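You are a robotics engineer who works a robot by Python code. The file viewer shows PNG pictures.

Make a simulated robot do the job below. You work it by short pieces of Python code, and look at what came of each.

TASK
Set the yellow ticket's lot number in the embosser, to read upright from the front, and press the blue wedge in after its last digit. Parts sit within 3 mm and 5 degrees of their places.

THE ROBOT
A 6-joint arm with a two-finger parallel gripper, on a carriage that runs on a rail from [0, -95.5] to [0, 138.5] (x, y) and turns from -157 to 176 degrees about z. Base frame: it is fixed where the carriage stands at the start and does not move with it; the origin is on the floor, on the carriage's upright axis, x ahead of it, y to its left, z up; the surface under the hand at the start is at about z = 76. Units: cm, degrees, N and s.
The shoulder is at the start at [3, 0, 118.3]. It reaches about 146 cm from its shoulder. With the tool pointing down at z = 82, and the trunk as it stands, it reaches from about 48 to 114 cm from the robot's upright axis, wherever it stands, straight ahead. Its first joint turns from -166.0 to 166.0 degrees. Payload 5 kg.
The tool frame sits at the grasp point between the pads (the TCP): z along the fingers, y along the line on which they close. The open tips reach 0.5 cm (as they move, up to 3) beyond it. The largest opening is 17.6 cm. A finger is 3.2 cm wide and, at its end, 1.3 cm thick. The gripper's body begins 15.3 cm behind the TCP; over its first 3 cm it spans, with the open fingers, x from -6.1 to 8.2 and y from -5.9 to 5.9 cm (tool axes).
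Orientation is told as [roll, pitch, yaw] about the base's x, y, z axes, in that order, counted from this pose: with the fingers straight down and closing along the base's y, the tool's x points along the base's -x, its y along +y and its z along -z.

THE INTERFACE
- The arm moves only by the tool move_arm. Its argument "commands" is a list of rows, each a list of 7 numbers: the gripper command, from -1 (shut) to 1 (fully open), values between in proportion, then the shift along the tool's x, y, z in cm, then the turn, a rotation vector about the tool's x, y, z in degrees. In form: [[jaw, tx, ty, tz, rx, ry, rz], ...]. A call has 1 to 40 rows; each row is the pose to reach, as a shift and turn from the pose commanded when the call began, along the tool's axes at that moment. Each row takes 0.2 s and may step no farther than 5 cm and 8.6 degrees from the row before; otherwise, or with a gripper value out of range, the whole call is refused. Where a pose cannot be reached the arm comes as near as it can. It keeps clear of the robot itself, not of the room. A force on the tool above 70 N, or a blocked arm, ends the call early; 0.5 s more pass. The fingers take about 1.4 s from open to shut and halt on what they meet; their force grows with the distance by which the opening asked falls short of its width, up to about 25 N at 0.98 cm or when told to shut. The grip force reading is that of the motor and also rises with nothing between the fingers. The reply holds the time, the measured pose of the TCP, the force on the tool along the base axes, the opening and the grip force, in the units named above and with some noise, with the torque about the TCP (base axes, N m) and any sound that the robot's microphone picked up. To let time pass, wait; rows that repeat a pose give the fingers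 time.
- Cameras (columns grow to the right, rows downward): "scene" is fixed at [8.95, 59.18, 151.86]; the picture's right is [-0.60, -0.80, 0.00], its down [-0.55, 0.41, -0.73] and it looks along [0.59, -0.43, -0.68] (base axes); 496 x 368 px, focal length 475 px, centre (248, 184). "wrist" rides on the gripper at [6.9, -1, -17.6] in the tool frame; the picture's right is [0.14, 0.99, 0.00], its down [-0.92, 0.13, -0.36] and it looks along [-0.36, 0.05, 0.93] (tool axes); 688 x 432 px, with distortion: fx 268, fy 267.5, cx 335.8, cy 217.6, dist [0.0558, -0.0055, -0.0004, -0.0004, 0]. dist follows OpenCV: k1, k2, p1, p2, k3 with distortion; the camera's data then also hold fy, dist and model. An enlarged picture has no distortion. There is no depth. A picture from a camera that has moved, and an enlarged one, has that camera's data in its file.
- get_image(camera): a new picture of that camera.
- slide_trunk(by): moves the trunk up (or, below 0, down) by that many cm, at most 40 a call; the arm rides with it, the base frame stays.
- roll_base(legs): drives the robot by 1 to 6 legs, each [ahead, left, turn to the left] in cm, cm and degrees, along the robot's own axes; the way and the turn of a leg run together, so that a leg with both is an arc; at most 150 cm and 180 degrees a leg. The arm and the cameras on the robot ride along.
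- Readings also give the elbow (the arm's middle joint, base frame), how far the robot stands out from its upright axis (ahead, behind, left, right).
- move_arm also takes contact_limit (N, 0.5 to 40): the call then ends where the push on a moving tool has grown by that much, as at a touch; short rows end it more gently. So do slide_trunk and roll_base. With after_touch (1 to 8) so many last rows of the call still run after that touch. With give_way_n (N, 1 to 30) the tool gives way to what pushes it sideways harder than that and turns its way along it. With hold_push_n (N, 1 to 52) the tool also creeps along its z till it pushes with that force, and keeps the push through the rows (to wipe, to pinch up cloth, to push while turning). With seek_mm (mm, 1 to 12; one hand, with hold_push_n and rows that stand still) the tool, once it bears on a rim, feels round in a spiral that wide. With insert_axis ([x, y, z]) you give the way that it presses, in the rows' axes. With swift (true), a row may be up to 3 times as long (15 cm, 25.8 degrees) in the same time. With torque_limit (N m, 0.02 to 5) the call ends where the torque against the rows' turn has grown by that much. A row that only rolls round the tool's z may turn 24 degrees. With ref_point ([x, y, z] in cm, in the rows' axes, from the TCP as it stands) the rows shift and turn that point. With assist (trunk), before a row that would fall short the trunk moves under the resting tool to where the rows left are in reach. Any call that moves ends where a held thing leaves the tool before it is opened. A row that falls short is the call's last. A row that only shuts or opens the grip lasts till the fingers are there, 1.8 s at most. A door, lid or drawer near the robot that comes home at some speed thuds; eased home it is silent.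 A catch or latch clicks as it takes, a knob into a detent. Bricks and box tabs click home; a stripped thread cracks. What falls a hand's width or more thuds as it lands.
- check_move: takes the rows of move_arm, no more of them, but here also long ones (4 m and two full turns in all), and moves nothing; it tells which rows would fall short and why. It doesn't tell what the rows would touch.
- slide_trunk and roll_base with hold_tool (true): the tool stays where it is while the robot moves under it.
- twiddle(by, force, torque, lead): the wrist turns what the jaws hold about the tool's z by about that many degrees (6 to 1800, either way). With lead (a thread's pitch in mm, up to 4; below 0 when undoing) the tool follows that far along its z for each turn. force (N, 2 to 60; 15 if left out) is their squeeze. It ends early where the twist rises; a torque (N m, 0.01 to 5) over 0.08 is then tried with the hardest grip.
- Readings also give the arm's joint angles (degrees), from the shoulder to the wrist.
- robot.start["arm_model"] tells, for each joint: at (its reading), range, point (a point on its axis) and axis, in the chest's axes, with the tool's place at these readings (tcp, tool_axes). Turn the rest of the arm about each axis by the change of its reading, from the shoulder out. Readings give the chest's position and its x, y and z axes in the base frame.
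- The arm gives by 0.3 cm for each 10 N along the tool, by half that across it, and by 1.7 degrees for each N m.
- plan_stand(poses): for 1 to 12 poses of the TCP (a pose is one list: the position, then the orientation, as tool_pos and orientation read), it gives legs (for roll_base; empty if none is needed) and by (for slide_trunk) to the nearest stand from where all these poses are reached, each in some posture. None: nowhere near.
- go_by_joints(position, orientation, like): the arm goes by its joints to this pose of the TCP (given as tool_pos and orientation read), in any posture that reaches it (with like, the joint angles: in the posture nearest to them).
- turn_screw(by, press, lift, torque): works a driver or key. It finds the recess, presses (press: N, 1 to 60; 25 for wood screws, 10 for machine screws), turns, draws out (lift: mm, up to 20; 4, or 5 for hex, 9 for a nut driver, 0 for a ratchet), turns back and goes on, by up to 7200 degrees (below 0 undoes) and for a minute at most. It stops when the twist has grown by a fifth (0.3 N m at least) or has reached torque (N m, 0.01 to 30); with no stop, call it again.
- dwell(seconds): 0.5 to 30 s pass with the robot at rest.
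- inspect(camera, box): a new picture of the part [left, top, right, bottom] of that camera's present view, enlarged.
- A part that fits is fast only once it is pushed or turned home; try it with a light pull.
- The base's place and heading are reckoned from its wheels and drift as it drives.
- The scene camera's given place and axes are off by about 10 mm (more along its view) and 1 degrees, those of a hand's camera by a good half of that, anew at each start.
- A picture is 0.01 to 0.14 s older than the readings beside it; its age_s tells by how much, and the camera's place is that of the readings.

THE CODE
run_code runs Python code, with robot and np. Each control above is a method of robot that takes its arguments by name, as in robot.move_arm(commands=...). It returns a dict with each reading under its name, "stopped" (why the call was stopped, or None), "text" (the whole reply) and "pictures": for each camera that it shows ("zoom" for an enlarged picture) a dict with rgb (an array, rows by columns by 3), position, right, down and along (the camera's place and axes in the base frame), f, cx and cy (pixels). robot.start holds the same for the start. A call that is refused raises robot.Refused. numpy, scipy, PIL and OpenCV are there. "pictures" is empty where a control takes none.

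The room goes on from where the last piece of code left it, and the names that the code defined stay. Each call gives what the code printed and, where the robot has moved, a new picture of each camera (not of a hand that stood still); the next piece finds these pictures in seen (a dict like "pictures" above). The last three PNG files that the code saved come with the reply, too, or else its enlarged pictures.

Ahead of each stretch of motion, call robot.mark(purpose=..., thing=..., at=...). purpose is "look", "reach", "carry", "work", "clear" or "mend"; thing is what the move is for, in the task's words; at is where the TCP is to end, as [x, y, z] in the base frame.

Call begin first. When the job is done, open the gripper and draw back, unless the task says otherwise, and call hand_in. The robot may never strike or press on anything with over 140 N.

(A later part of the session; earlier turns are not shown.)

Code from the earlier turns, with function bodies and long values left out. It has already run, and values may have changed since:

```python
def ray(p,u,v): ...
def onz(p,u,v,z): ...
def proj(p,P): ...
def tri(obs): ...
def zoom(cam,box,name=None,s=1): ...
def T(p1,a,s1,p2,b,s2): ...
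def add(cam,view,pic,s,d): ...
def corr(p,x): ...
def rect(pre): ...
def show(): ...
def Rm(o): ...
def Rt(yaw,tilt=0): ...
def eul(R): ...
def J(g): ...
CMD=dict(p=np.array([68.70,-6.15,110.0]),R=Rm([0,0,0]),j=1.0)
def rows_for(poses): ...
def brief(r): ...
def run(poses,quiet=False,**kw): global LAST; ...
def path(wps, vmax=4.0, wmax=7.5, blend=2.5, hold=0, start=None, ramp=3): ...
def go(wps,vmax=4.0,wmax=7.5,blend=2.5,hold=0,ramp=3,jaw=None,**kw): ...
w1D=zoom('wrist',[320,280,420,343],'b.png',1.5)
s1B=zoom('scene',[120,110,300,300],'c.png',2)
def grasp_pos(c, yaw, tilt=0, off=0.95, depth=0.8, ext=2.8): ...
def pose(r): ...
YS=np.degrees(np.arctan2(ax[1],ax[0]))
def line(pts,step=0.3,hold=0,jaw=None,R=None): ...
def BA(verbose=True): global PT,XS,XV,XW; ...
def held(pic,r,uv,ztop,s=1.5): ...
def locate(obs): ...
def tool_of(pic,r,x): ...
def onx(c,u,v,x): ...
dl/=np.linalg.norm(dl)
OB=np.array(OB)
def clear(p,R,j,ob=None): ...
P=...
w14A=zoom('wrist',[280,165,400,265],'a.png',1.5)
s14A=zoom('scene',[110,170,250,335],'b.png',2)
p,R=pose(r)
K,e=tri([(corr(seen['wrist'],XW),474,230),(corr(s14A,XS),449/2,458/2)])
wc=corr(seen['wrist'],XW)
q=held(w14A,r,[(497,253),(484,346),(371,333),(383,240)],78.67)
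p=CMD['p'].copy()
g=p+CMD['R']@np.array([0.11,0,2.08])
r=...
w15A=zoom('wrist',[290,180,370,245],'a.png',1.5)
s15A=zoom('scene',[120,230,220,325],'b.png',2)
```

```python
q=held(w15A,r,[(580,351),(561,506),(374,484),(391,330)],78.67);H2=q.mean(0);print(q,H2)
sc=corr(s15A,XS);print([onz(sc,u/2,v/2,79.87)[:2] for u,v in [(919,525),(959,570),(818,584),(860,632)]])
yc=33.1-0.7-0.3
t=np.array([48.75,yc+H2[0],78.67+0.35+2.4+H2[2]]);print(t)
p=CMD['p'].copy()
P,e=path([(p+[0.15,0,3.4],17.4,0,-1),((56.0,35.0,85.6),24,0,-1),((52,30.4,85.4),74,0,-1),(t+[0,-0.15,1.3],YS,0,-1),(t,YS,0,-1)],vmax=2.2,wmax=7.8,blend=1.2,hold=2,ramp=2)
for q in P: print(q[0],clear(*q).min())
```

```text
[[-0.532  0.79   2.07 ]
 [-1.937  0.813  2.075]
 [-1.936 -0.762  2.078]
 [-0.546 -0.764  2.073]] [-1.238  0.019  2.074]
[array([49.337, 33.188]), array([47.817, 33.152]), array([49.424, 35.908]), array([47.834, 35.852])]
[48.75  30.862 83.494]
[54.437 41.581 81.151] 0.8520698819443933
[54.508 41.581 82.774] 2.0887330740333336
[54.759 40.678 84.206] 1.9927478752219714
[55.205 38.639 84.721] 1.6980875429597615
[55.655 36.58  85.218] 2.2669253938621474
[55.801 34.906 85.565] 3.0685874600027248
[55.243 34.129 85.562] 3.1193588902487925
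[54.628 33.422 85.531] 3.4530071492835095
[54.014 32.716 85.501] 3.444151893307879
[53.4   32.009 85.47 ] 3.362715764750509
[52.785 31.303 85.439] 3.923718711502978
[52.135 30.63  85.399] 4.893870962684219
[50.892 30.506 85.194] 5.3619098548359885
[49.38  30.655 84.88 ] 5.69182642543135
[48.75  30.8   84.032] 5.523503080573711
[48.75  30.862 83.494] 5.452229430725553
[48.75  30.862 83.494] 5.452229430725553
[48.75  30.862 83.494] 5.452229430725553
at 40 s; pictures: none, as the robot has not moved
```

```python
robot.mark(purpose='carry',thing='digit 2',at=[48.75,float(t[1]+0.3),81.95])
r=run(P);CMD['yaw']=YS
w16A=zoom('wrist',[295,165,365,245],'a.png',1.5)
s16A=zoom('scene',[205,277,259,317],'b.png',2)
w16B=zoom('wrist',[285,85,395,200],'c.png',1.5)
```

```text
{'stopped': None, 'time_s': 43.2, 'tool_pos': [48.71, 30.89, 83.43], 'orientation': [0.2, 0.1, 90.0], 'wrist_force': [0.2, 0.0, 0.1], 'torque': [0.01, 0.01, -0.04], 'finger_gap': 1.6, 'grip_force': 24.9, 'joint angles': [-34.0, 42.4, 0.0, 133.1, 0.6, 4.7, -56.5]}
at 43 s; pictures: scene, wrist, a.png, b.png, c.png
```

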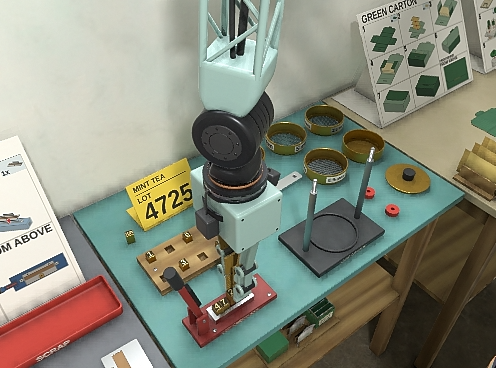

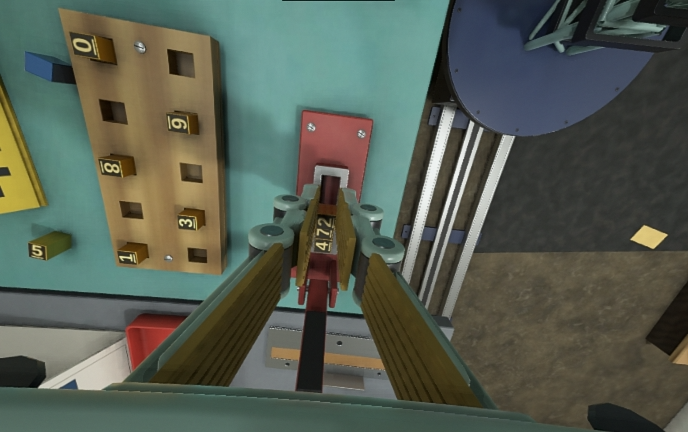

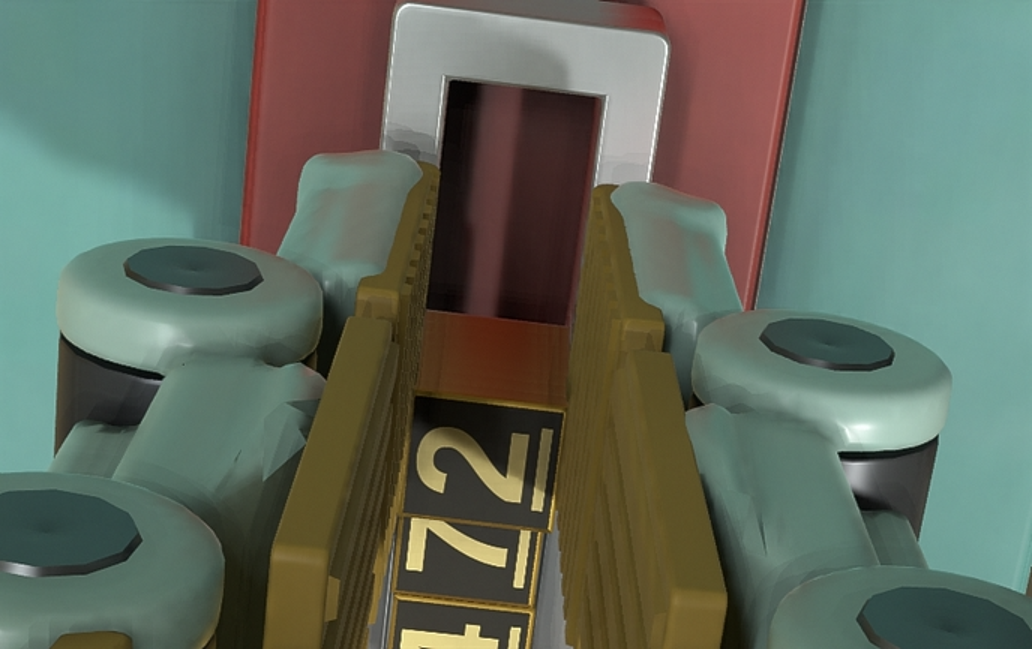

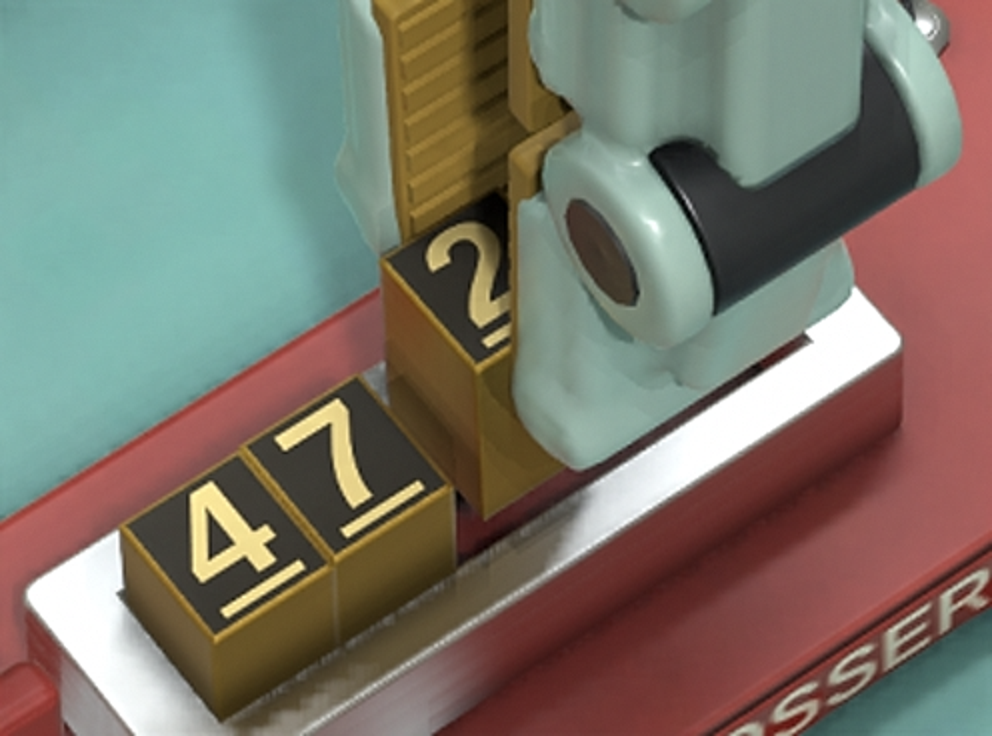

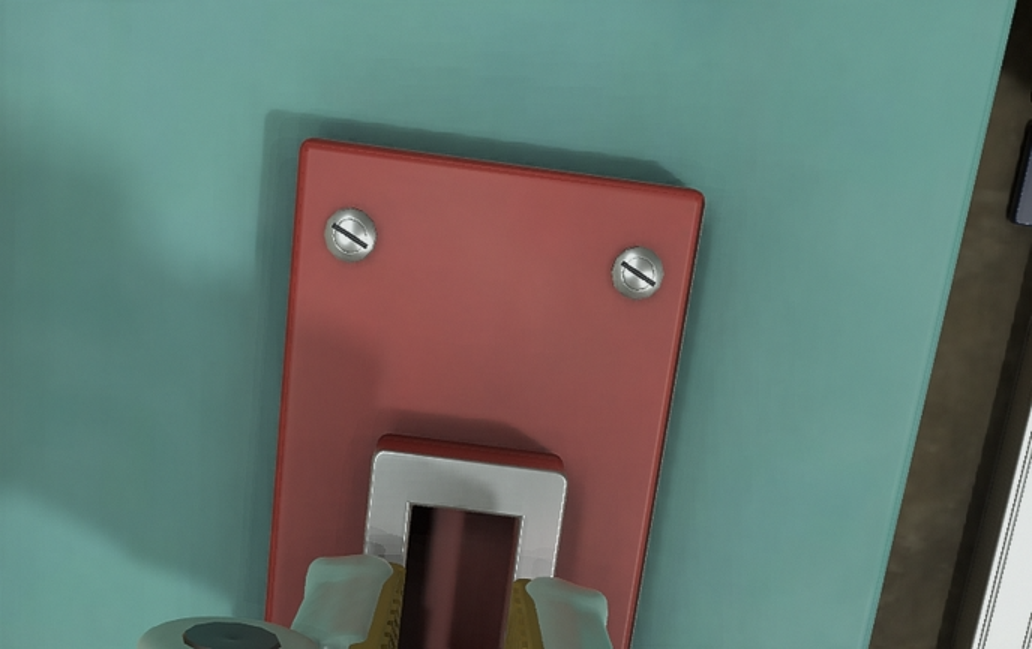

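```python
x=locate([(w16B,1.5,dict(cRB=(350,235),cRF=(638,273))),(w16A,1.5,dict(sRB=(445,76),sRF=(607,95)))])
p,R=tool_of(w16A,r,x);print(p,eul(R))
print('top',p+R@H2,'bottom',p+R@(H2+[0,0,2.4]))
sc=corr(s16A,XS);zt=(p+R@H2)[2]
print('scene top',[onz(sc,u/2,v/2,zt) for u,v in [(381,258),(478,367)]],'bot',[onz(sc,u/2,v/2,zt-2.4) for u,v in [(484,520)]])
print('7',[onz(sc,u/2,v/2,79.87) for u,v in [(357,374),(453,485)]])
wc=corr(w16A,XW+x)
print('walls',[onz(wc,u/1.5,v/1.5,78.67) for u,v in [(445,76),(438,165),(607,95),(597,183)]],'bot',[onz(wc,u/1.5,v/1.5,zt-2.4) for u,v in [(425,309),(568,326)]])
```

```text
loc [-0.032 -0.007  0.142 -0.016 -0.013  0.041] cost 2.79
[48.74  30.944 83.297] [ 0.205  0.085 89.957]
top [48.714 32.179 81.221] bottom [48.705 32.175 78.821]
scene top [array([49.595, 32.726, 81.221]), array([48.041, 32.698, 81.221])] bot [array([47.939, 32.745, 78.821])]
7 [array([49.432, 33.161, 79.87 ]), array([47.864, 33.144, 79.87 ])]
walls [array([49.529, 28.889, 78.67 ]), array([49.499, 29.879, 78.67 ]), array([47.769, 28.876, 78.67 ]), array([47.746, 29.863, 78.67 ])] bot [array([49.465, 31.497, 78.821]), array([47.857, 31.498, 78.821])]
at 43 s; pictures: none, as the robot has not moved
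```

```python
p=CMD['p'].copy()
r=run(line([p+[-0.035,0,-0.1],p+[-0.035,0.02,-0.7],p+[-0.035,0.1,-1.15]],step=0.25)+
      [(p+np.array([-0.035,0.1+0.06*i,-1.15-min(0.15,0.04*i)]),CMD['R'],-1.0) for i in range(1,10)],contact_limit=3)
w17A=zoom('wrist',[295,165,365,245],'a.png',1.5)
s17A=zoom('scene',[205,277,259,317],'b.png',2)
```

```text
time_s: 46.7
tool_pos: [48.72, 31.25, 82.24]
orientation: [0.3, 0.1, 90.4]
wrist_force: [0.1, -0.4, 0.6]
torque: [-0.03, 0.0, -0.03]
finger_gap: 1.6
grip_force: 25.0
joint angles: [-34.3, 43.6, 0.0, 132.8, 0.0, 3.8, -56.1]
elbow: [42.96, 27.05, 162.11]
joints allow a turn about the tool's z of: [240.0, -120.0]
trunk travel left (down, up): [-15.0, 20.0]
robot x, y, heading: [0.03, 0.23, 0.0]
stands out: [55.3, 24.7, 161.6, 118.6]
chest position: [0.06, 0.03, 118.31]
chest axes: [[1.0, 0.0001, 0.0], [-0.0001, 1.0, 0.0], [0.0, 0.0, 1.0]]
stopped in row 15: the force on the tool changed by as much as was asked; the commanded pose now lies on the row's line, as far along as the tool got
at 47 s; pictures: scene, wrist, a.png, b.png
```

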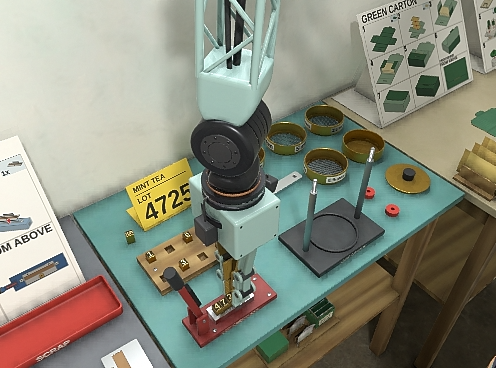

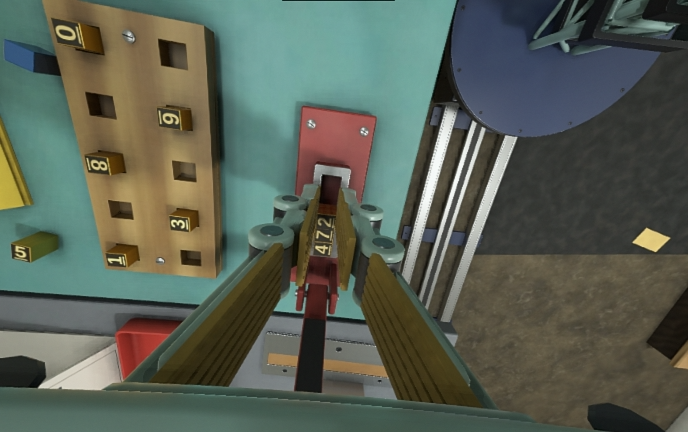

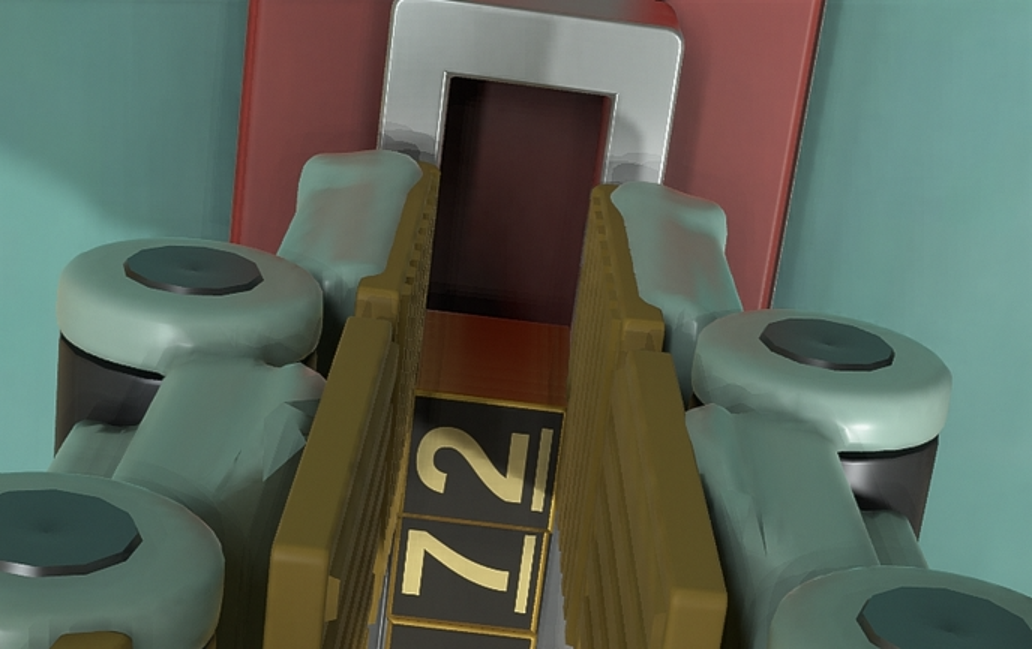

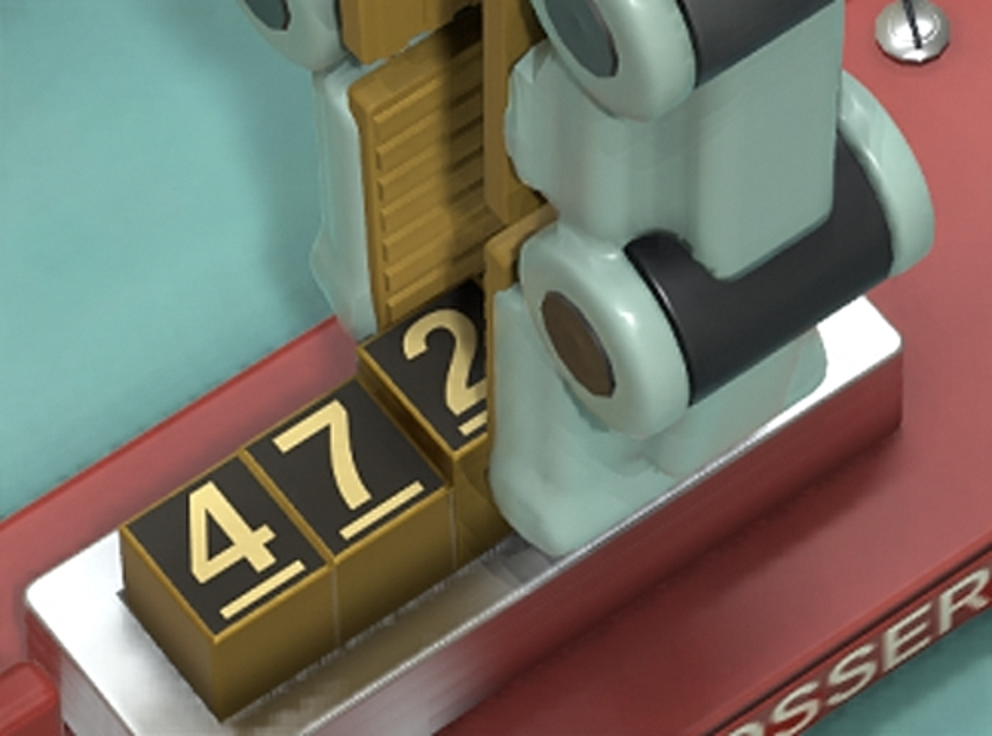

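```python
CMD['p']=np.array([48.715,31.25,82.2]);p=CMD['p'].copy()
r=run(line([p+[0,0,-0.3]],step=0.1,hold=1),contact_limit=4)
sc=corr(s1B,XS);wc=corr(w1D,XW+XV[1])
print('ticket foot',onz(sc,243/2,468/2,76.3),onz(wc,293/1.5,440/1.5,76.3),onz(wc,295/1.5,481/1.5,76.6))
F=onz(wc,293/1.5,440/1.5,76.3)
o,d=ray(sc,168/2,298/2);print('top',o+d*(F[1]-o[1])/d[1])
s18A=zoom('scene',[205,277,259,317],'b.png',2)
s18B=zoom('scene',[110,150,230,250],'a.png',2)
```

```text
{'stopped': None, 'time_s': 47.6, 'tool_pos': [48.73, 31.27, 81.86], 'orientation': [0.0, 0.1, 90.2], 'wrist_force': [2.6, -3.6, 0.2], 'torque': [-0.13, -0.07, -0.07], 'finger_gap': 1.6, 'grip_force': 24.5, 'joint angles': [-34.4, 43.9, 0.0, 133.0, -1.7, 3.1, -54.1]}
ticket foot [75.068 35.836 76.3  ] [74.753 35.872 76.3  ] [75.168 35.913 76.6  ]
top [81.007 35.872 84.548]
at 48 s; pictures: scene, wrist, b.png, a.png
```

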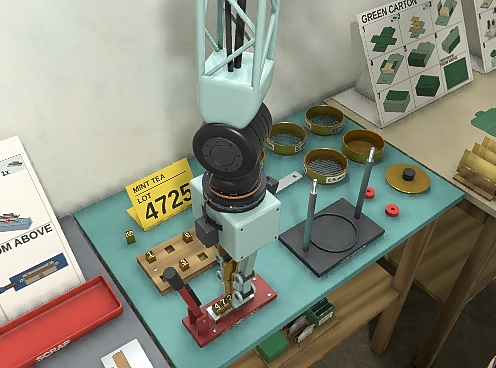

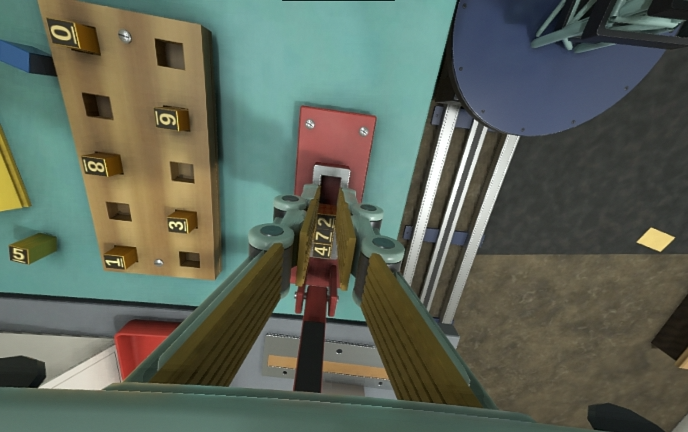

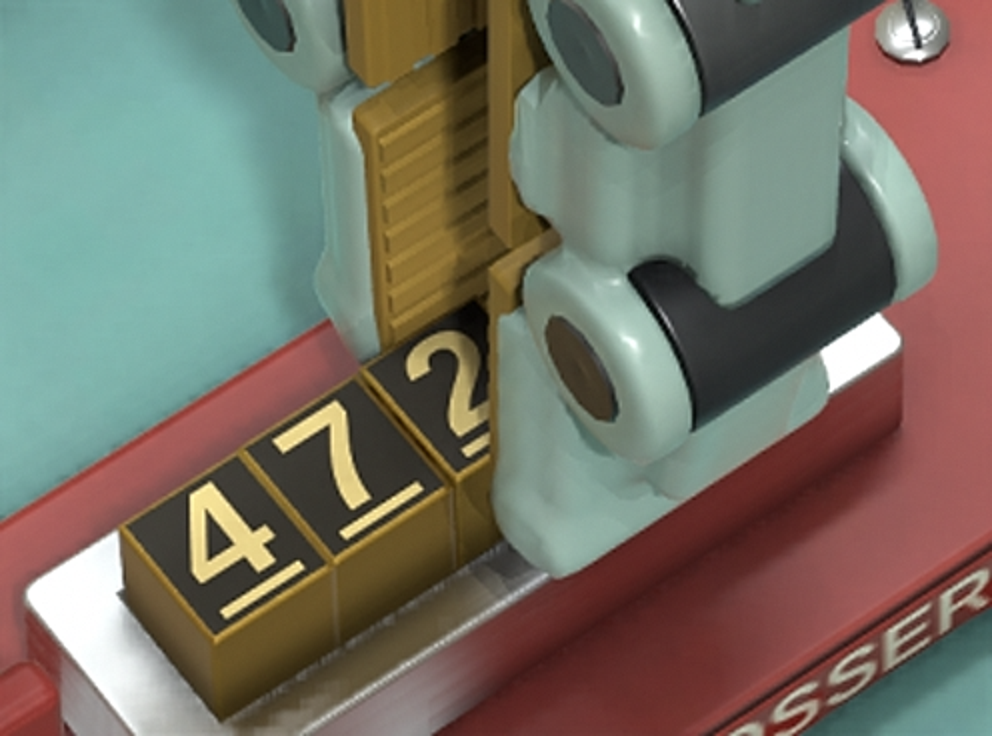

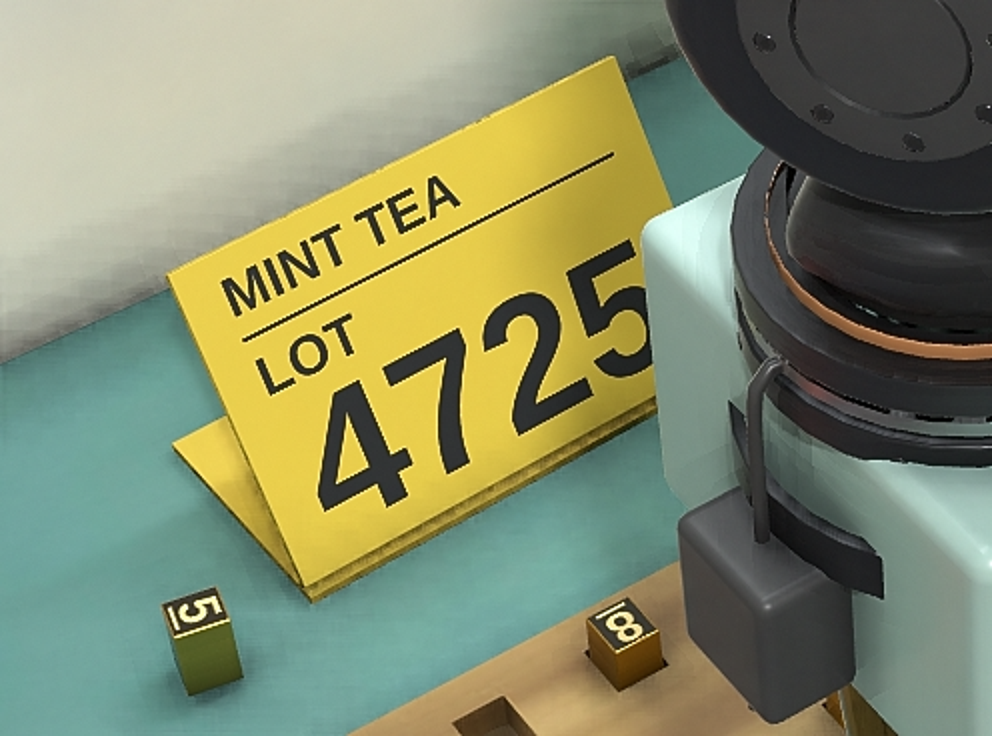

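```python
TK=np.array([[75+6*s,y,76.4+8.2*s] for s in np.linspace(0,1,12) for y in np.linspace(21,35.9,20)])
OB=np.vstack([OB,TK])
p=CMD['p'].copy()
robot.mark(purpose='clear',thing='digit 2',at=[48.72,31.25,84.0])
r=run([(CMD['p'],CMD['R'],J(3.0))],quiet=True)
c5=rect('d5')[0];g=grasp_pos(c5,-11.7,off=1.03,depth=0.8);print(g,clear(g,Rt(-11.7),J(3.3)))
P,e=path([(p+[0,0,2.0],YS,0,J(3.2)),(p+[3.5,0.5,3.8],YS-15,0,J(3.3)),(g+[-1.5,-0.3,4.6],-6,0,J(3.3)),(g+[0,0,2.0],-11.7,0,J(3.3))],vmax=2.6,wmax=7.8,blend=1.3,hold=1,ramp=2)
print(len(P),min(clear(*q).min() for q in P))
robot.mark(purpose='reach',thing='digit 5',at=list(map(float,g)))
r=run(P);CMD['yaw']=-11.7
w19A=zoom('wrist',[280,165,400,265],'a.png',1.5)
s19A=zoom('scene',[205,277,259,317],'b.png',2)
w19B=zoom('wrist',[60,60,290,260],'c.png',1.5)
```

```text
[73.32  39.616 80.666] [ 1.49   3.086  7.561 12.29  11.573 14.905]
18 2.6495502870778482
{'stopped': None, 'time_s': 52.7, 'tool_pos': [73.39, 39.57, 82.67], 'orientation': [-0.1, 0.1, -11.7], 'wrist_force': [0.2, -0.7, -0.7], 'torque': [0.03, -0.03, 0.02], 'finger_gap': 3.26, 'grip_force': 0.1, 'joint angles': [-29.3, 52.0, 0.0, 98.8, 0.1, 29.3, 40.9]}
at 53 s; pictures: scene, wrist, a.png, b.png, c.png
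```

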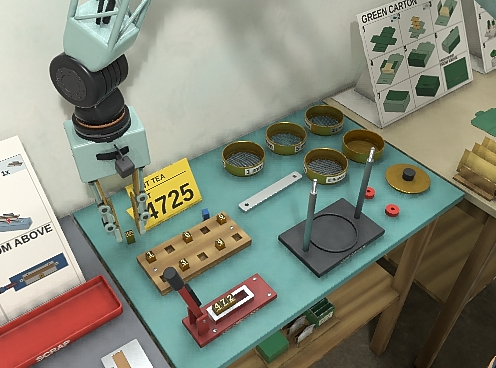

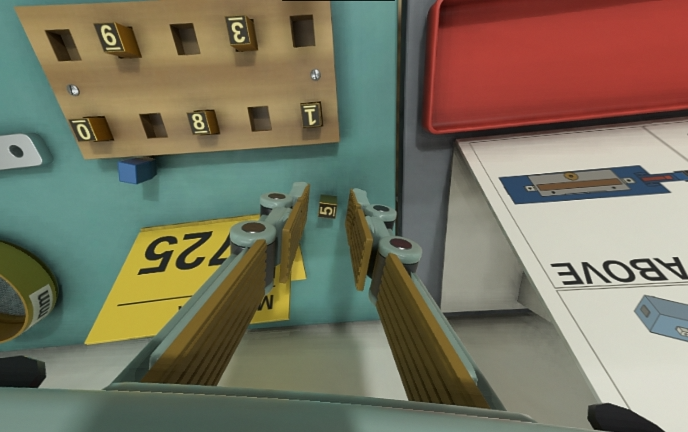

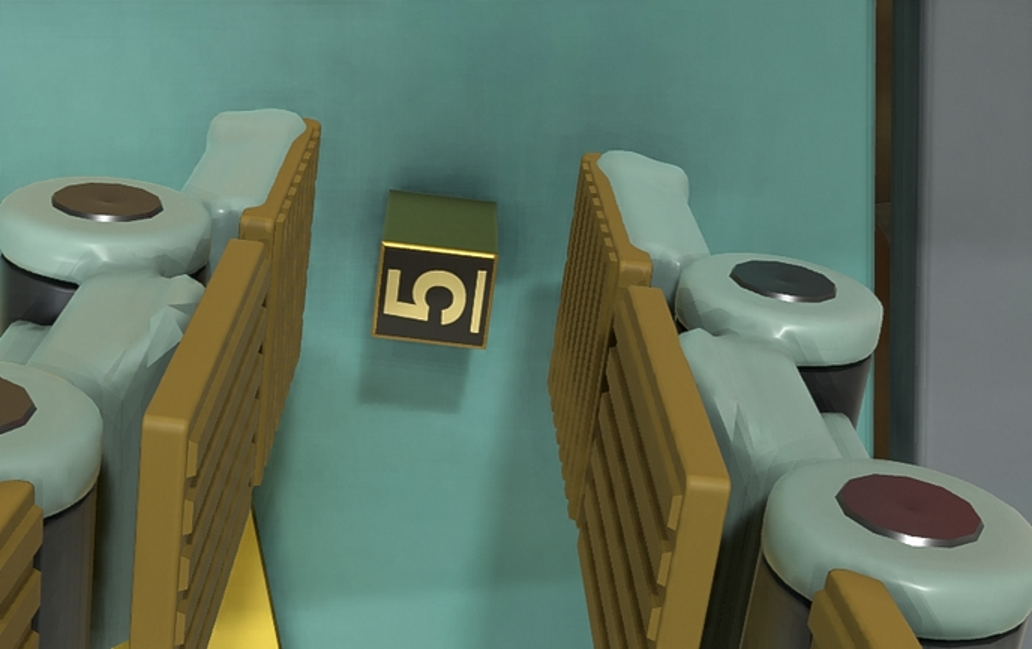

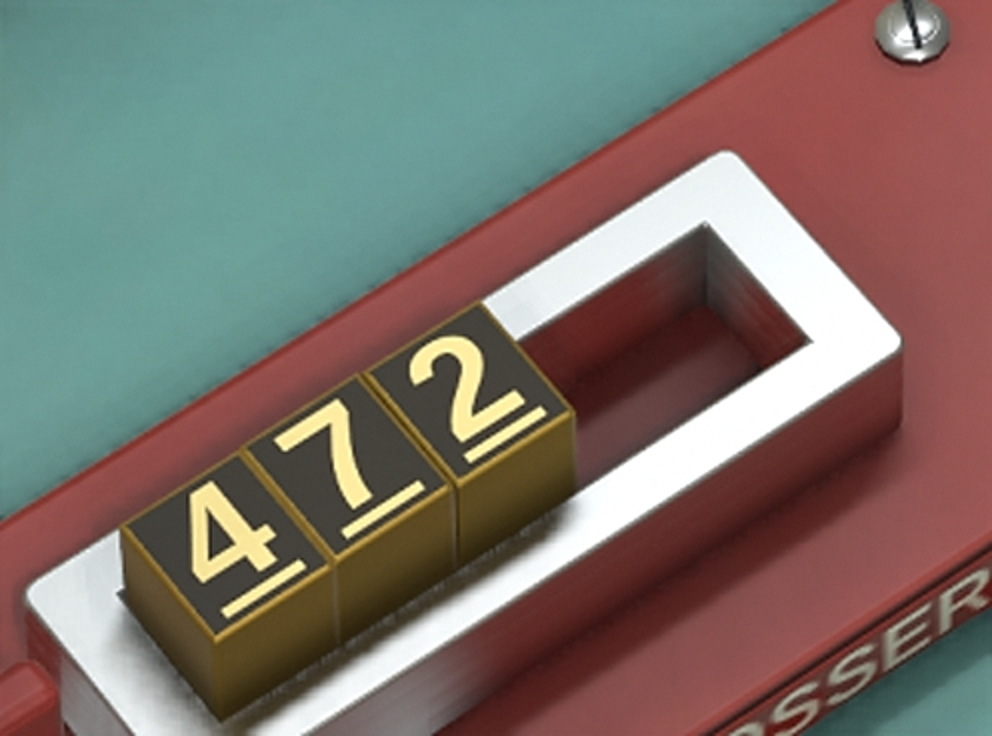

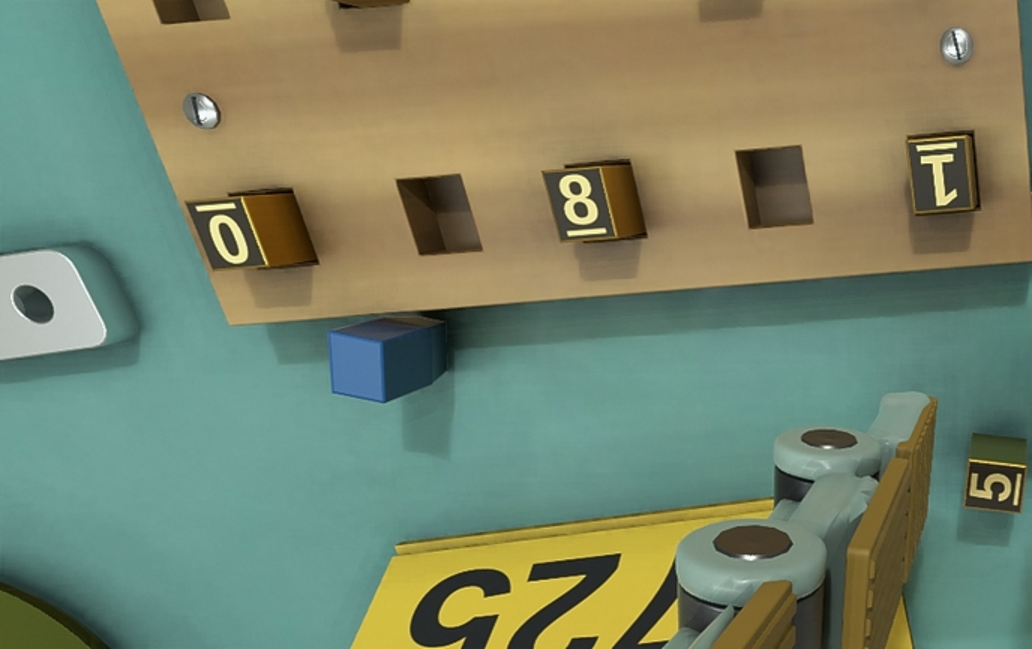

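```python
w19C=zoom('wrist',[105,145,175,195],'a.png',1.5)
s19B=zoom('scene',[190,200,222,226],'b.png',2)
q=held(w19A,r,[(498,255),(486,349),(373,336),(383,241)],78.67);print(q,q.mean(0))
p=CMD['p'].copy();g=p+CMD['R']@np.array([0.0,0,2.0])
P,e=path([(g,-11.7,0,J(3.3))],vmax=1.2,hold=1,ramp=2)
r=run(P+[(g,CMD['R'],-1.0)])
w20A=zoom('wrist',[290,180,370,245],'c.png',1.5)
```

```text
[[-0.189  0.903  3.998]
 [-1.57   0.918  3.996]
 [-1.573 -0.65   3.998]
 [-0.186 -0.66   4.001]] [-0.879  0.128  3.998]
{'stopped': None, 'time_s': 54.3, 'tool_pos': [73.36, 39.63, 80.65], 'orientation': [-0.1, 0.1, -11.6], 'wrist_force': [1.2, -0.1, -0.1], 'torque': [0.06, 0.01, 0.0], 'finger_gap': 1.62, 'grip_force': 24.6, 'joint angles': [-29.4, 53.4, 0.0, 98.7, 0.1, 28.0, 40.9]}
at 54 s; pictures: scene, wrist, a.png, b.png, c.png
```

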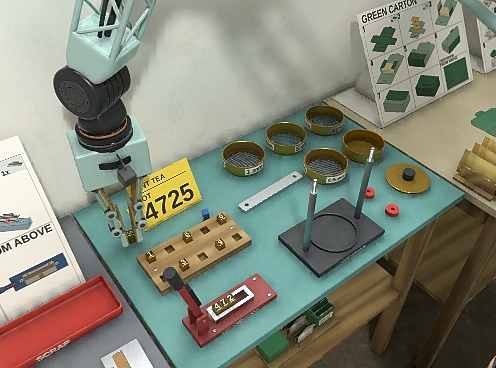

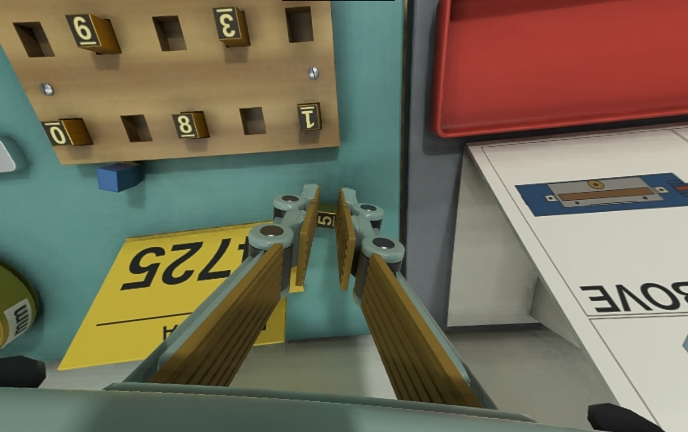

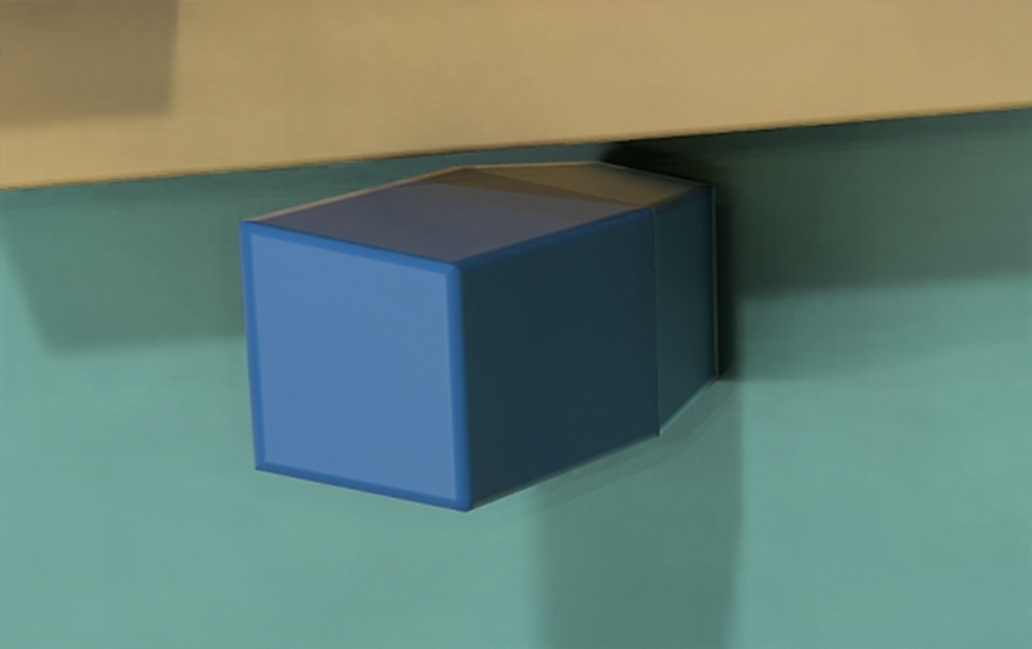

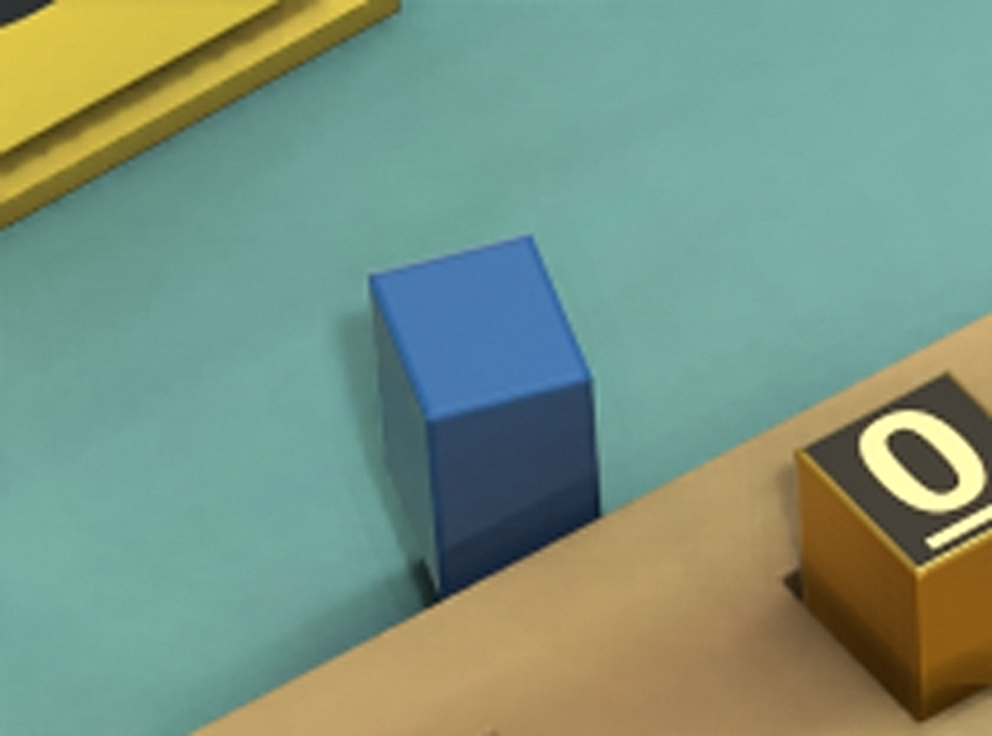

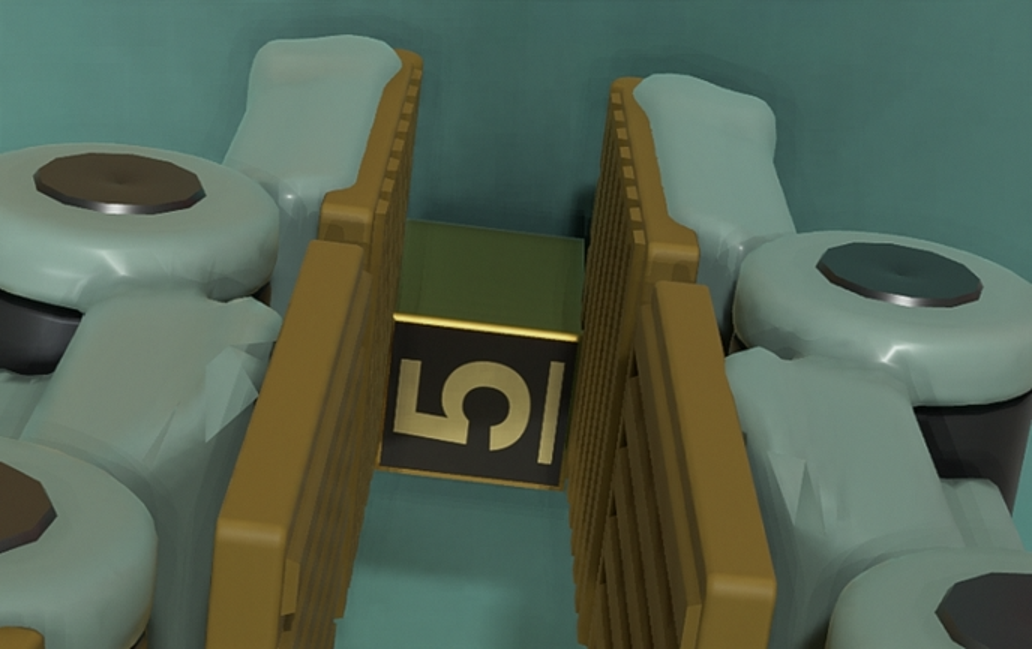

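```python
q=held(w20A,r,[(582,335),(563,490),(377,469),(393,313)],78.67);H5=q.mean(0);print(q,H5)
sc=corr(s19A,XS);print([onz(sc,u/2,v/2,79.87)[:2] for u,v in [(481,299),(576,411)]])
yc=31.73-0.7-0.3
t=np.array([48.73,yc+H5[0],78.67+0.4+2.4+H5[2]]);print(t)
p=CMD['p'].copy()
P,e=path([(p+[-0.1,0,3.0],-11.7,0,-1),(p+[-3.5,-1.2,5.2],2,0,-1),(t+[2.5,0,2.2],YS-8,0,-1),(t+[0,-0.1,1.2],YS,0,-1),(t,YS,0,-1)],vmax=2.6,wmax=7.8,blend=1.3,hold=2,ramp=2)
print(len(P),min(clear(*q).min() for q in P))
robot.mark(purpose='carry',thing='digit 5',at=[48.73,float(t[1]+0.3),81.9])
r=run(P);CMD['yaw']=YS
w21A=zoom('wrist',[295,165,365,245],'a.png',1.5)
s21A=zoom('scene',[208,275,262,315],'b.png',2)
w21B=zoom('wrist',[285,95,395,210],'c.png',1.5)
```

```text
[[-0.336  0.77   1.978]
 [-1.731  0.792  1.976]
 [-1.734 -0.769  1.978]
 [-0.339 -0.78   1.981]] [-1.035  0.003  1.978]
[array([49.411, 31.704]), array([47.828, 31.716])]
[48.73  29.695 83.448]
19 2.141947848714643
{'stopped': None, 'time_s': 58.2, 'tool_pos': [48.75, 29.91, 83.43], 'orientation': [0.1, 0.1, 90.2], 'wrist_force': [-0.5, 0.4, 0.4], 'torque': [-0.01, 0.0, 0.02], 'finger_gap': 1.62, 'grip_force': 24.5, 'joint angles': [-33.0, 42.2, 0.0, 133.9, 0.8, 4.0, -58.0]}
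at 58 s; pictures: scene, wrist, a.png, b.png, c.png
```

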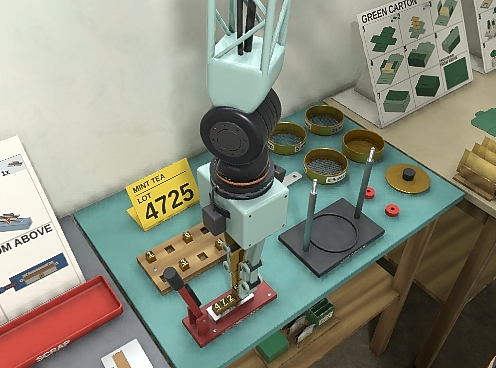

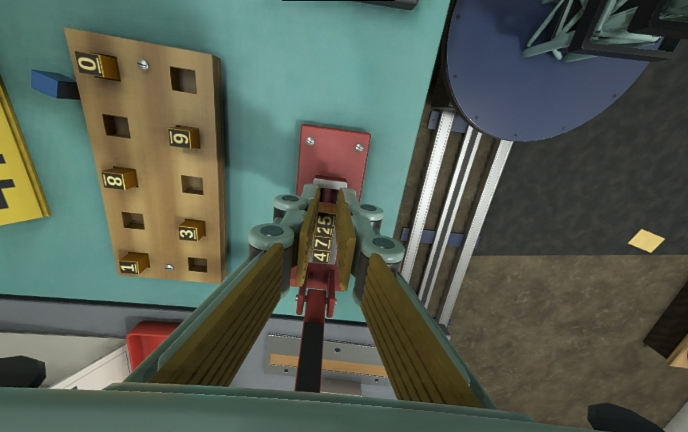

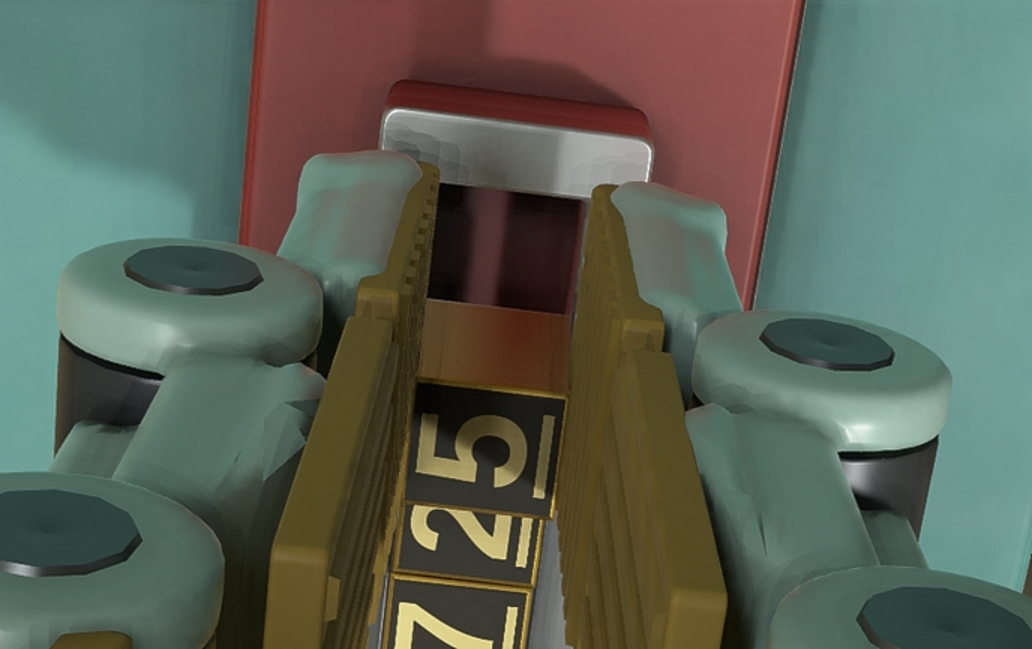

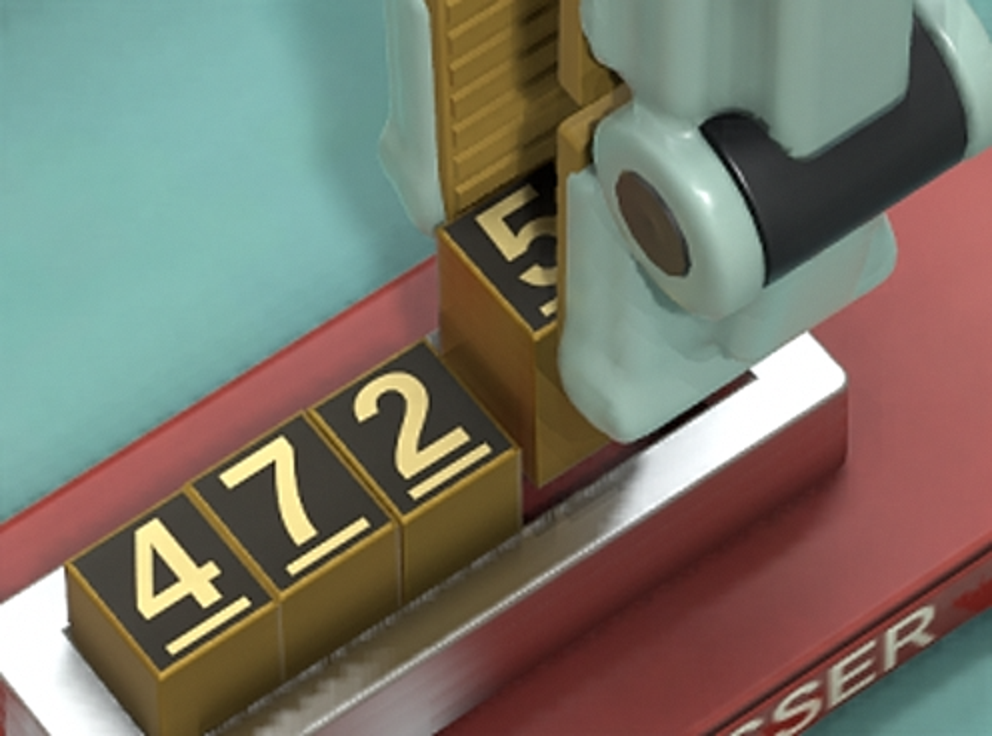

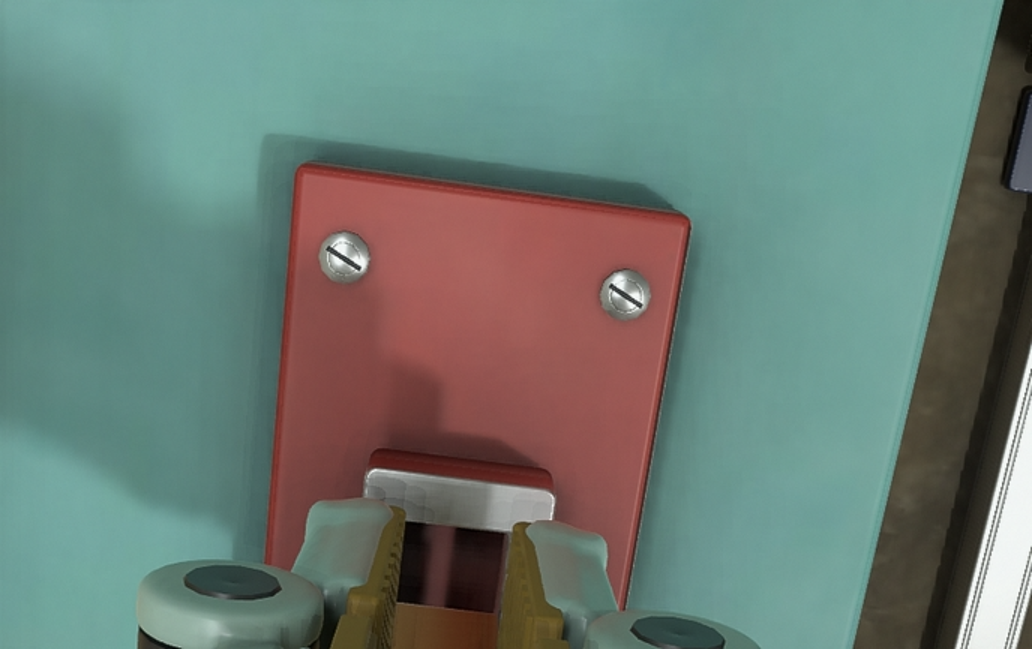

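```python
x=locate([(w21B,1.5,dict(cRB=(344,257),cRF=(625,294))),(w21A,1.5,dict(sRF=(587,200)))])
p,R=tool_of(w21A,r,x);print(p,eul(R))
print('top',p+R@H5,'bottom',p+R@(H5+[0,0,2.4]))
sc=corr(s21A,XS);zt=(p+R@H5)[2]
print('scene top',[onz(sc,u/2,v/2,zt) for u,v in [(438,229),(535,337)]],'bot',[onz(sc,u/2,v/2,zt-2.4) for u,v in [(538,489)]])
wc=corr(w21A,XW+x)
print('walls',[onz(wc,u/1.5,v/1.5,78.67) for u,v in [(587,200),(574,312)]],'bot',[onz(wc,u/1.5,v/1.5,zt-2.4) for u,v in [(427,298),(570,315)]])
```

```text
loc [ 0.005 -0.037  0.077  0.004  0.    -0.04 ] cost 1.86
[48.746 29.902 83.345] [ 0.085  0.102 90.237]
top [48.735 30.933 81.365] bottom [48.731 30.929 78.965]
scene top [array([49.477, 31.484, 81.365]), array([47.926, 31.464, 81.365])] bot [array([47.843, 31.508, 78.965])]
walls [array([47.793, 28.887, 78.67 ]), array([47.761, 30.191, 78.67 ])] bot [array([49.407, 30.14 , 78.965]), array([47.817, 30.133, 78.965])]
at 58 s; pictures: none, as the robot has not moved
```

```python
p=CMD['p'].copy()
r=run(line([p+[0.015,0,-0.15],p+[0.015,0,-0.8],p+[0.015,0.04,-1.35]],step=0.25)+
      [(p+np.array([0.015,0.04+0.06*i,-1.35-min(0.1,0.05*i)]),CMD['R'],-1.0) for i in range(1,10)],contact_limit=3.5)
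w22A=zoom('wrist',[295,165,365,275],'a.png',1.5)
s22A=zoom('scene',[208,275,262,315],'b.png',2)
```

```text
time_s: 61.2
tool_pos: [48.73, 29.89, 81.97]
orientation: [0.2, 0.1, 90.2]
wrist_force: [-0.1, 0.3, -0.6]
torque: [-0.06, 0.03, 0.0]
finger_gap: 1.62
grip_force: 24.1
joint angles: [-33.2, 43.8, 0.0, 133.7, 1.4, 2.6, -58.4]
elbow: [43.57, 26.21, 162.08]
joints allow a turn about the tool's z of: [240.0, -130.0]
trunk travel left (down, up): [-15.0, 20.0]
robot x, y, heading: [0.03, 0.23, 0.0]
stands out: [55.7, 24.7, 161.6, 118.6]
chest position: [0.06, 0.03, 118.31]
chest axes: [[1.0, 0.0, 0.0], [0.0, 1.0, 0.0], [0.0, 0.0, 1.0]]
stopped in row 12: the force on the tool changed by as much as was asked; the commanded pose now lies on the row's line, as far along as the tool got
at 61 s; pictures: scene, wrist, a.png, b.png
```

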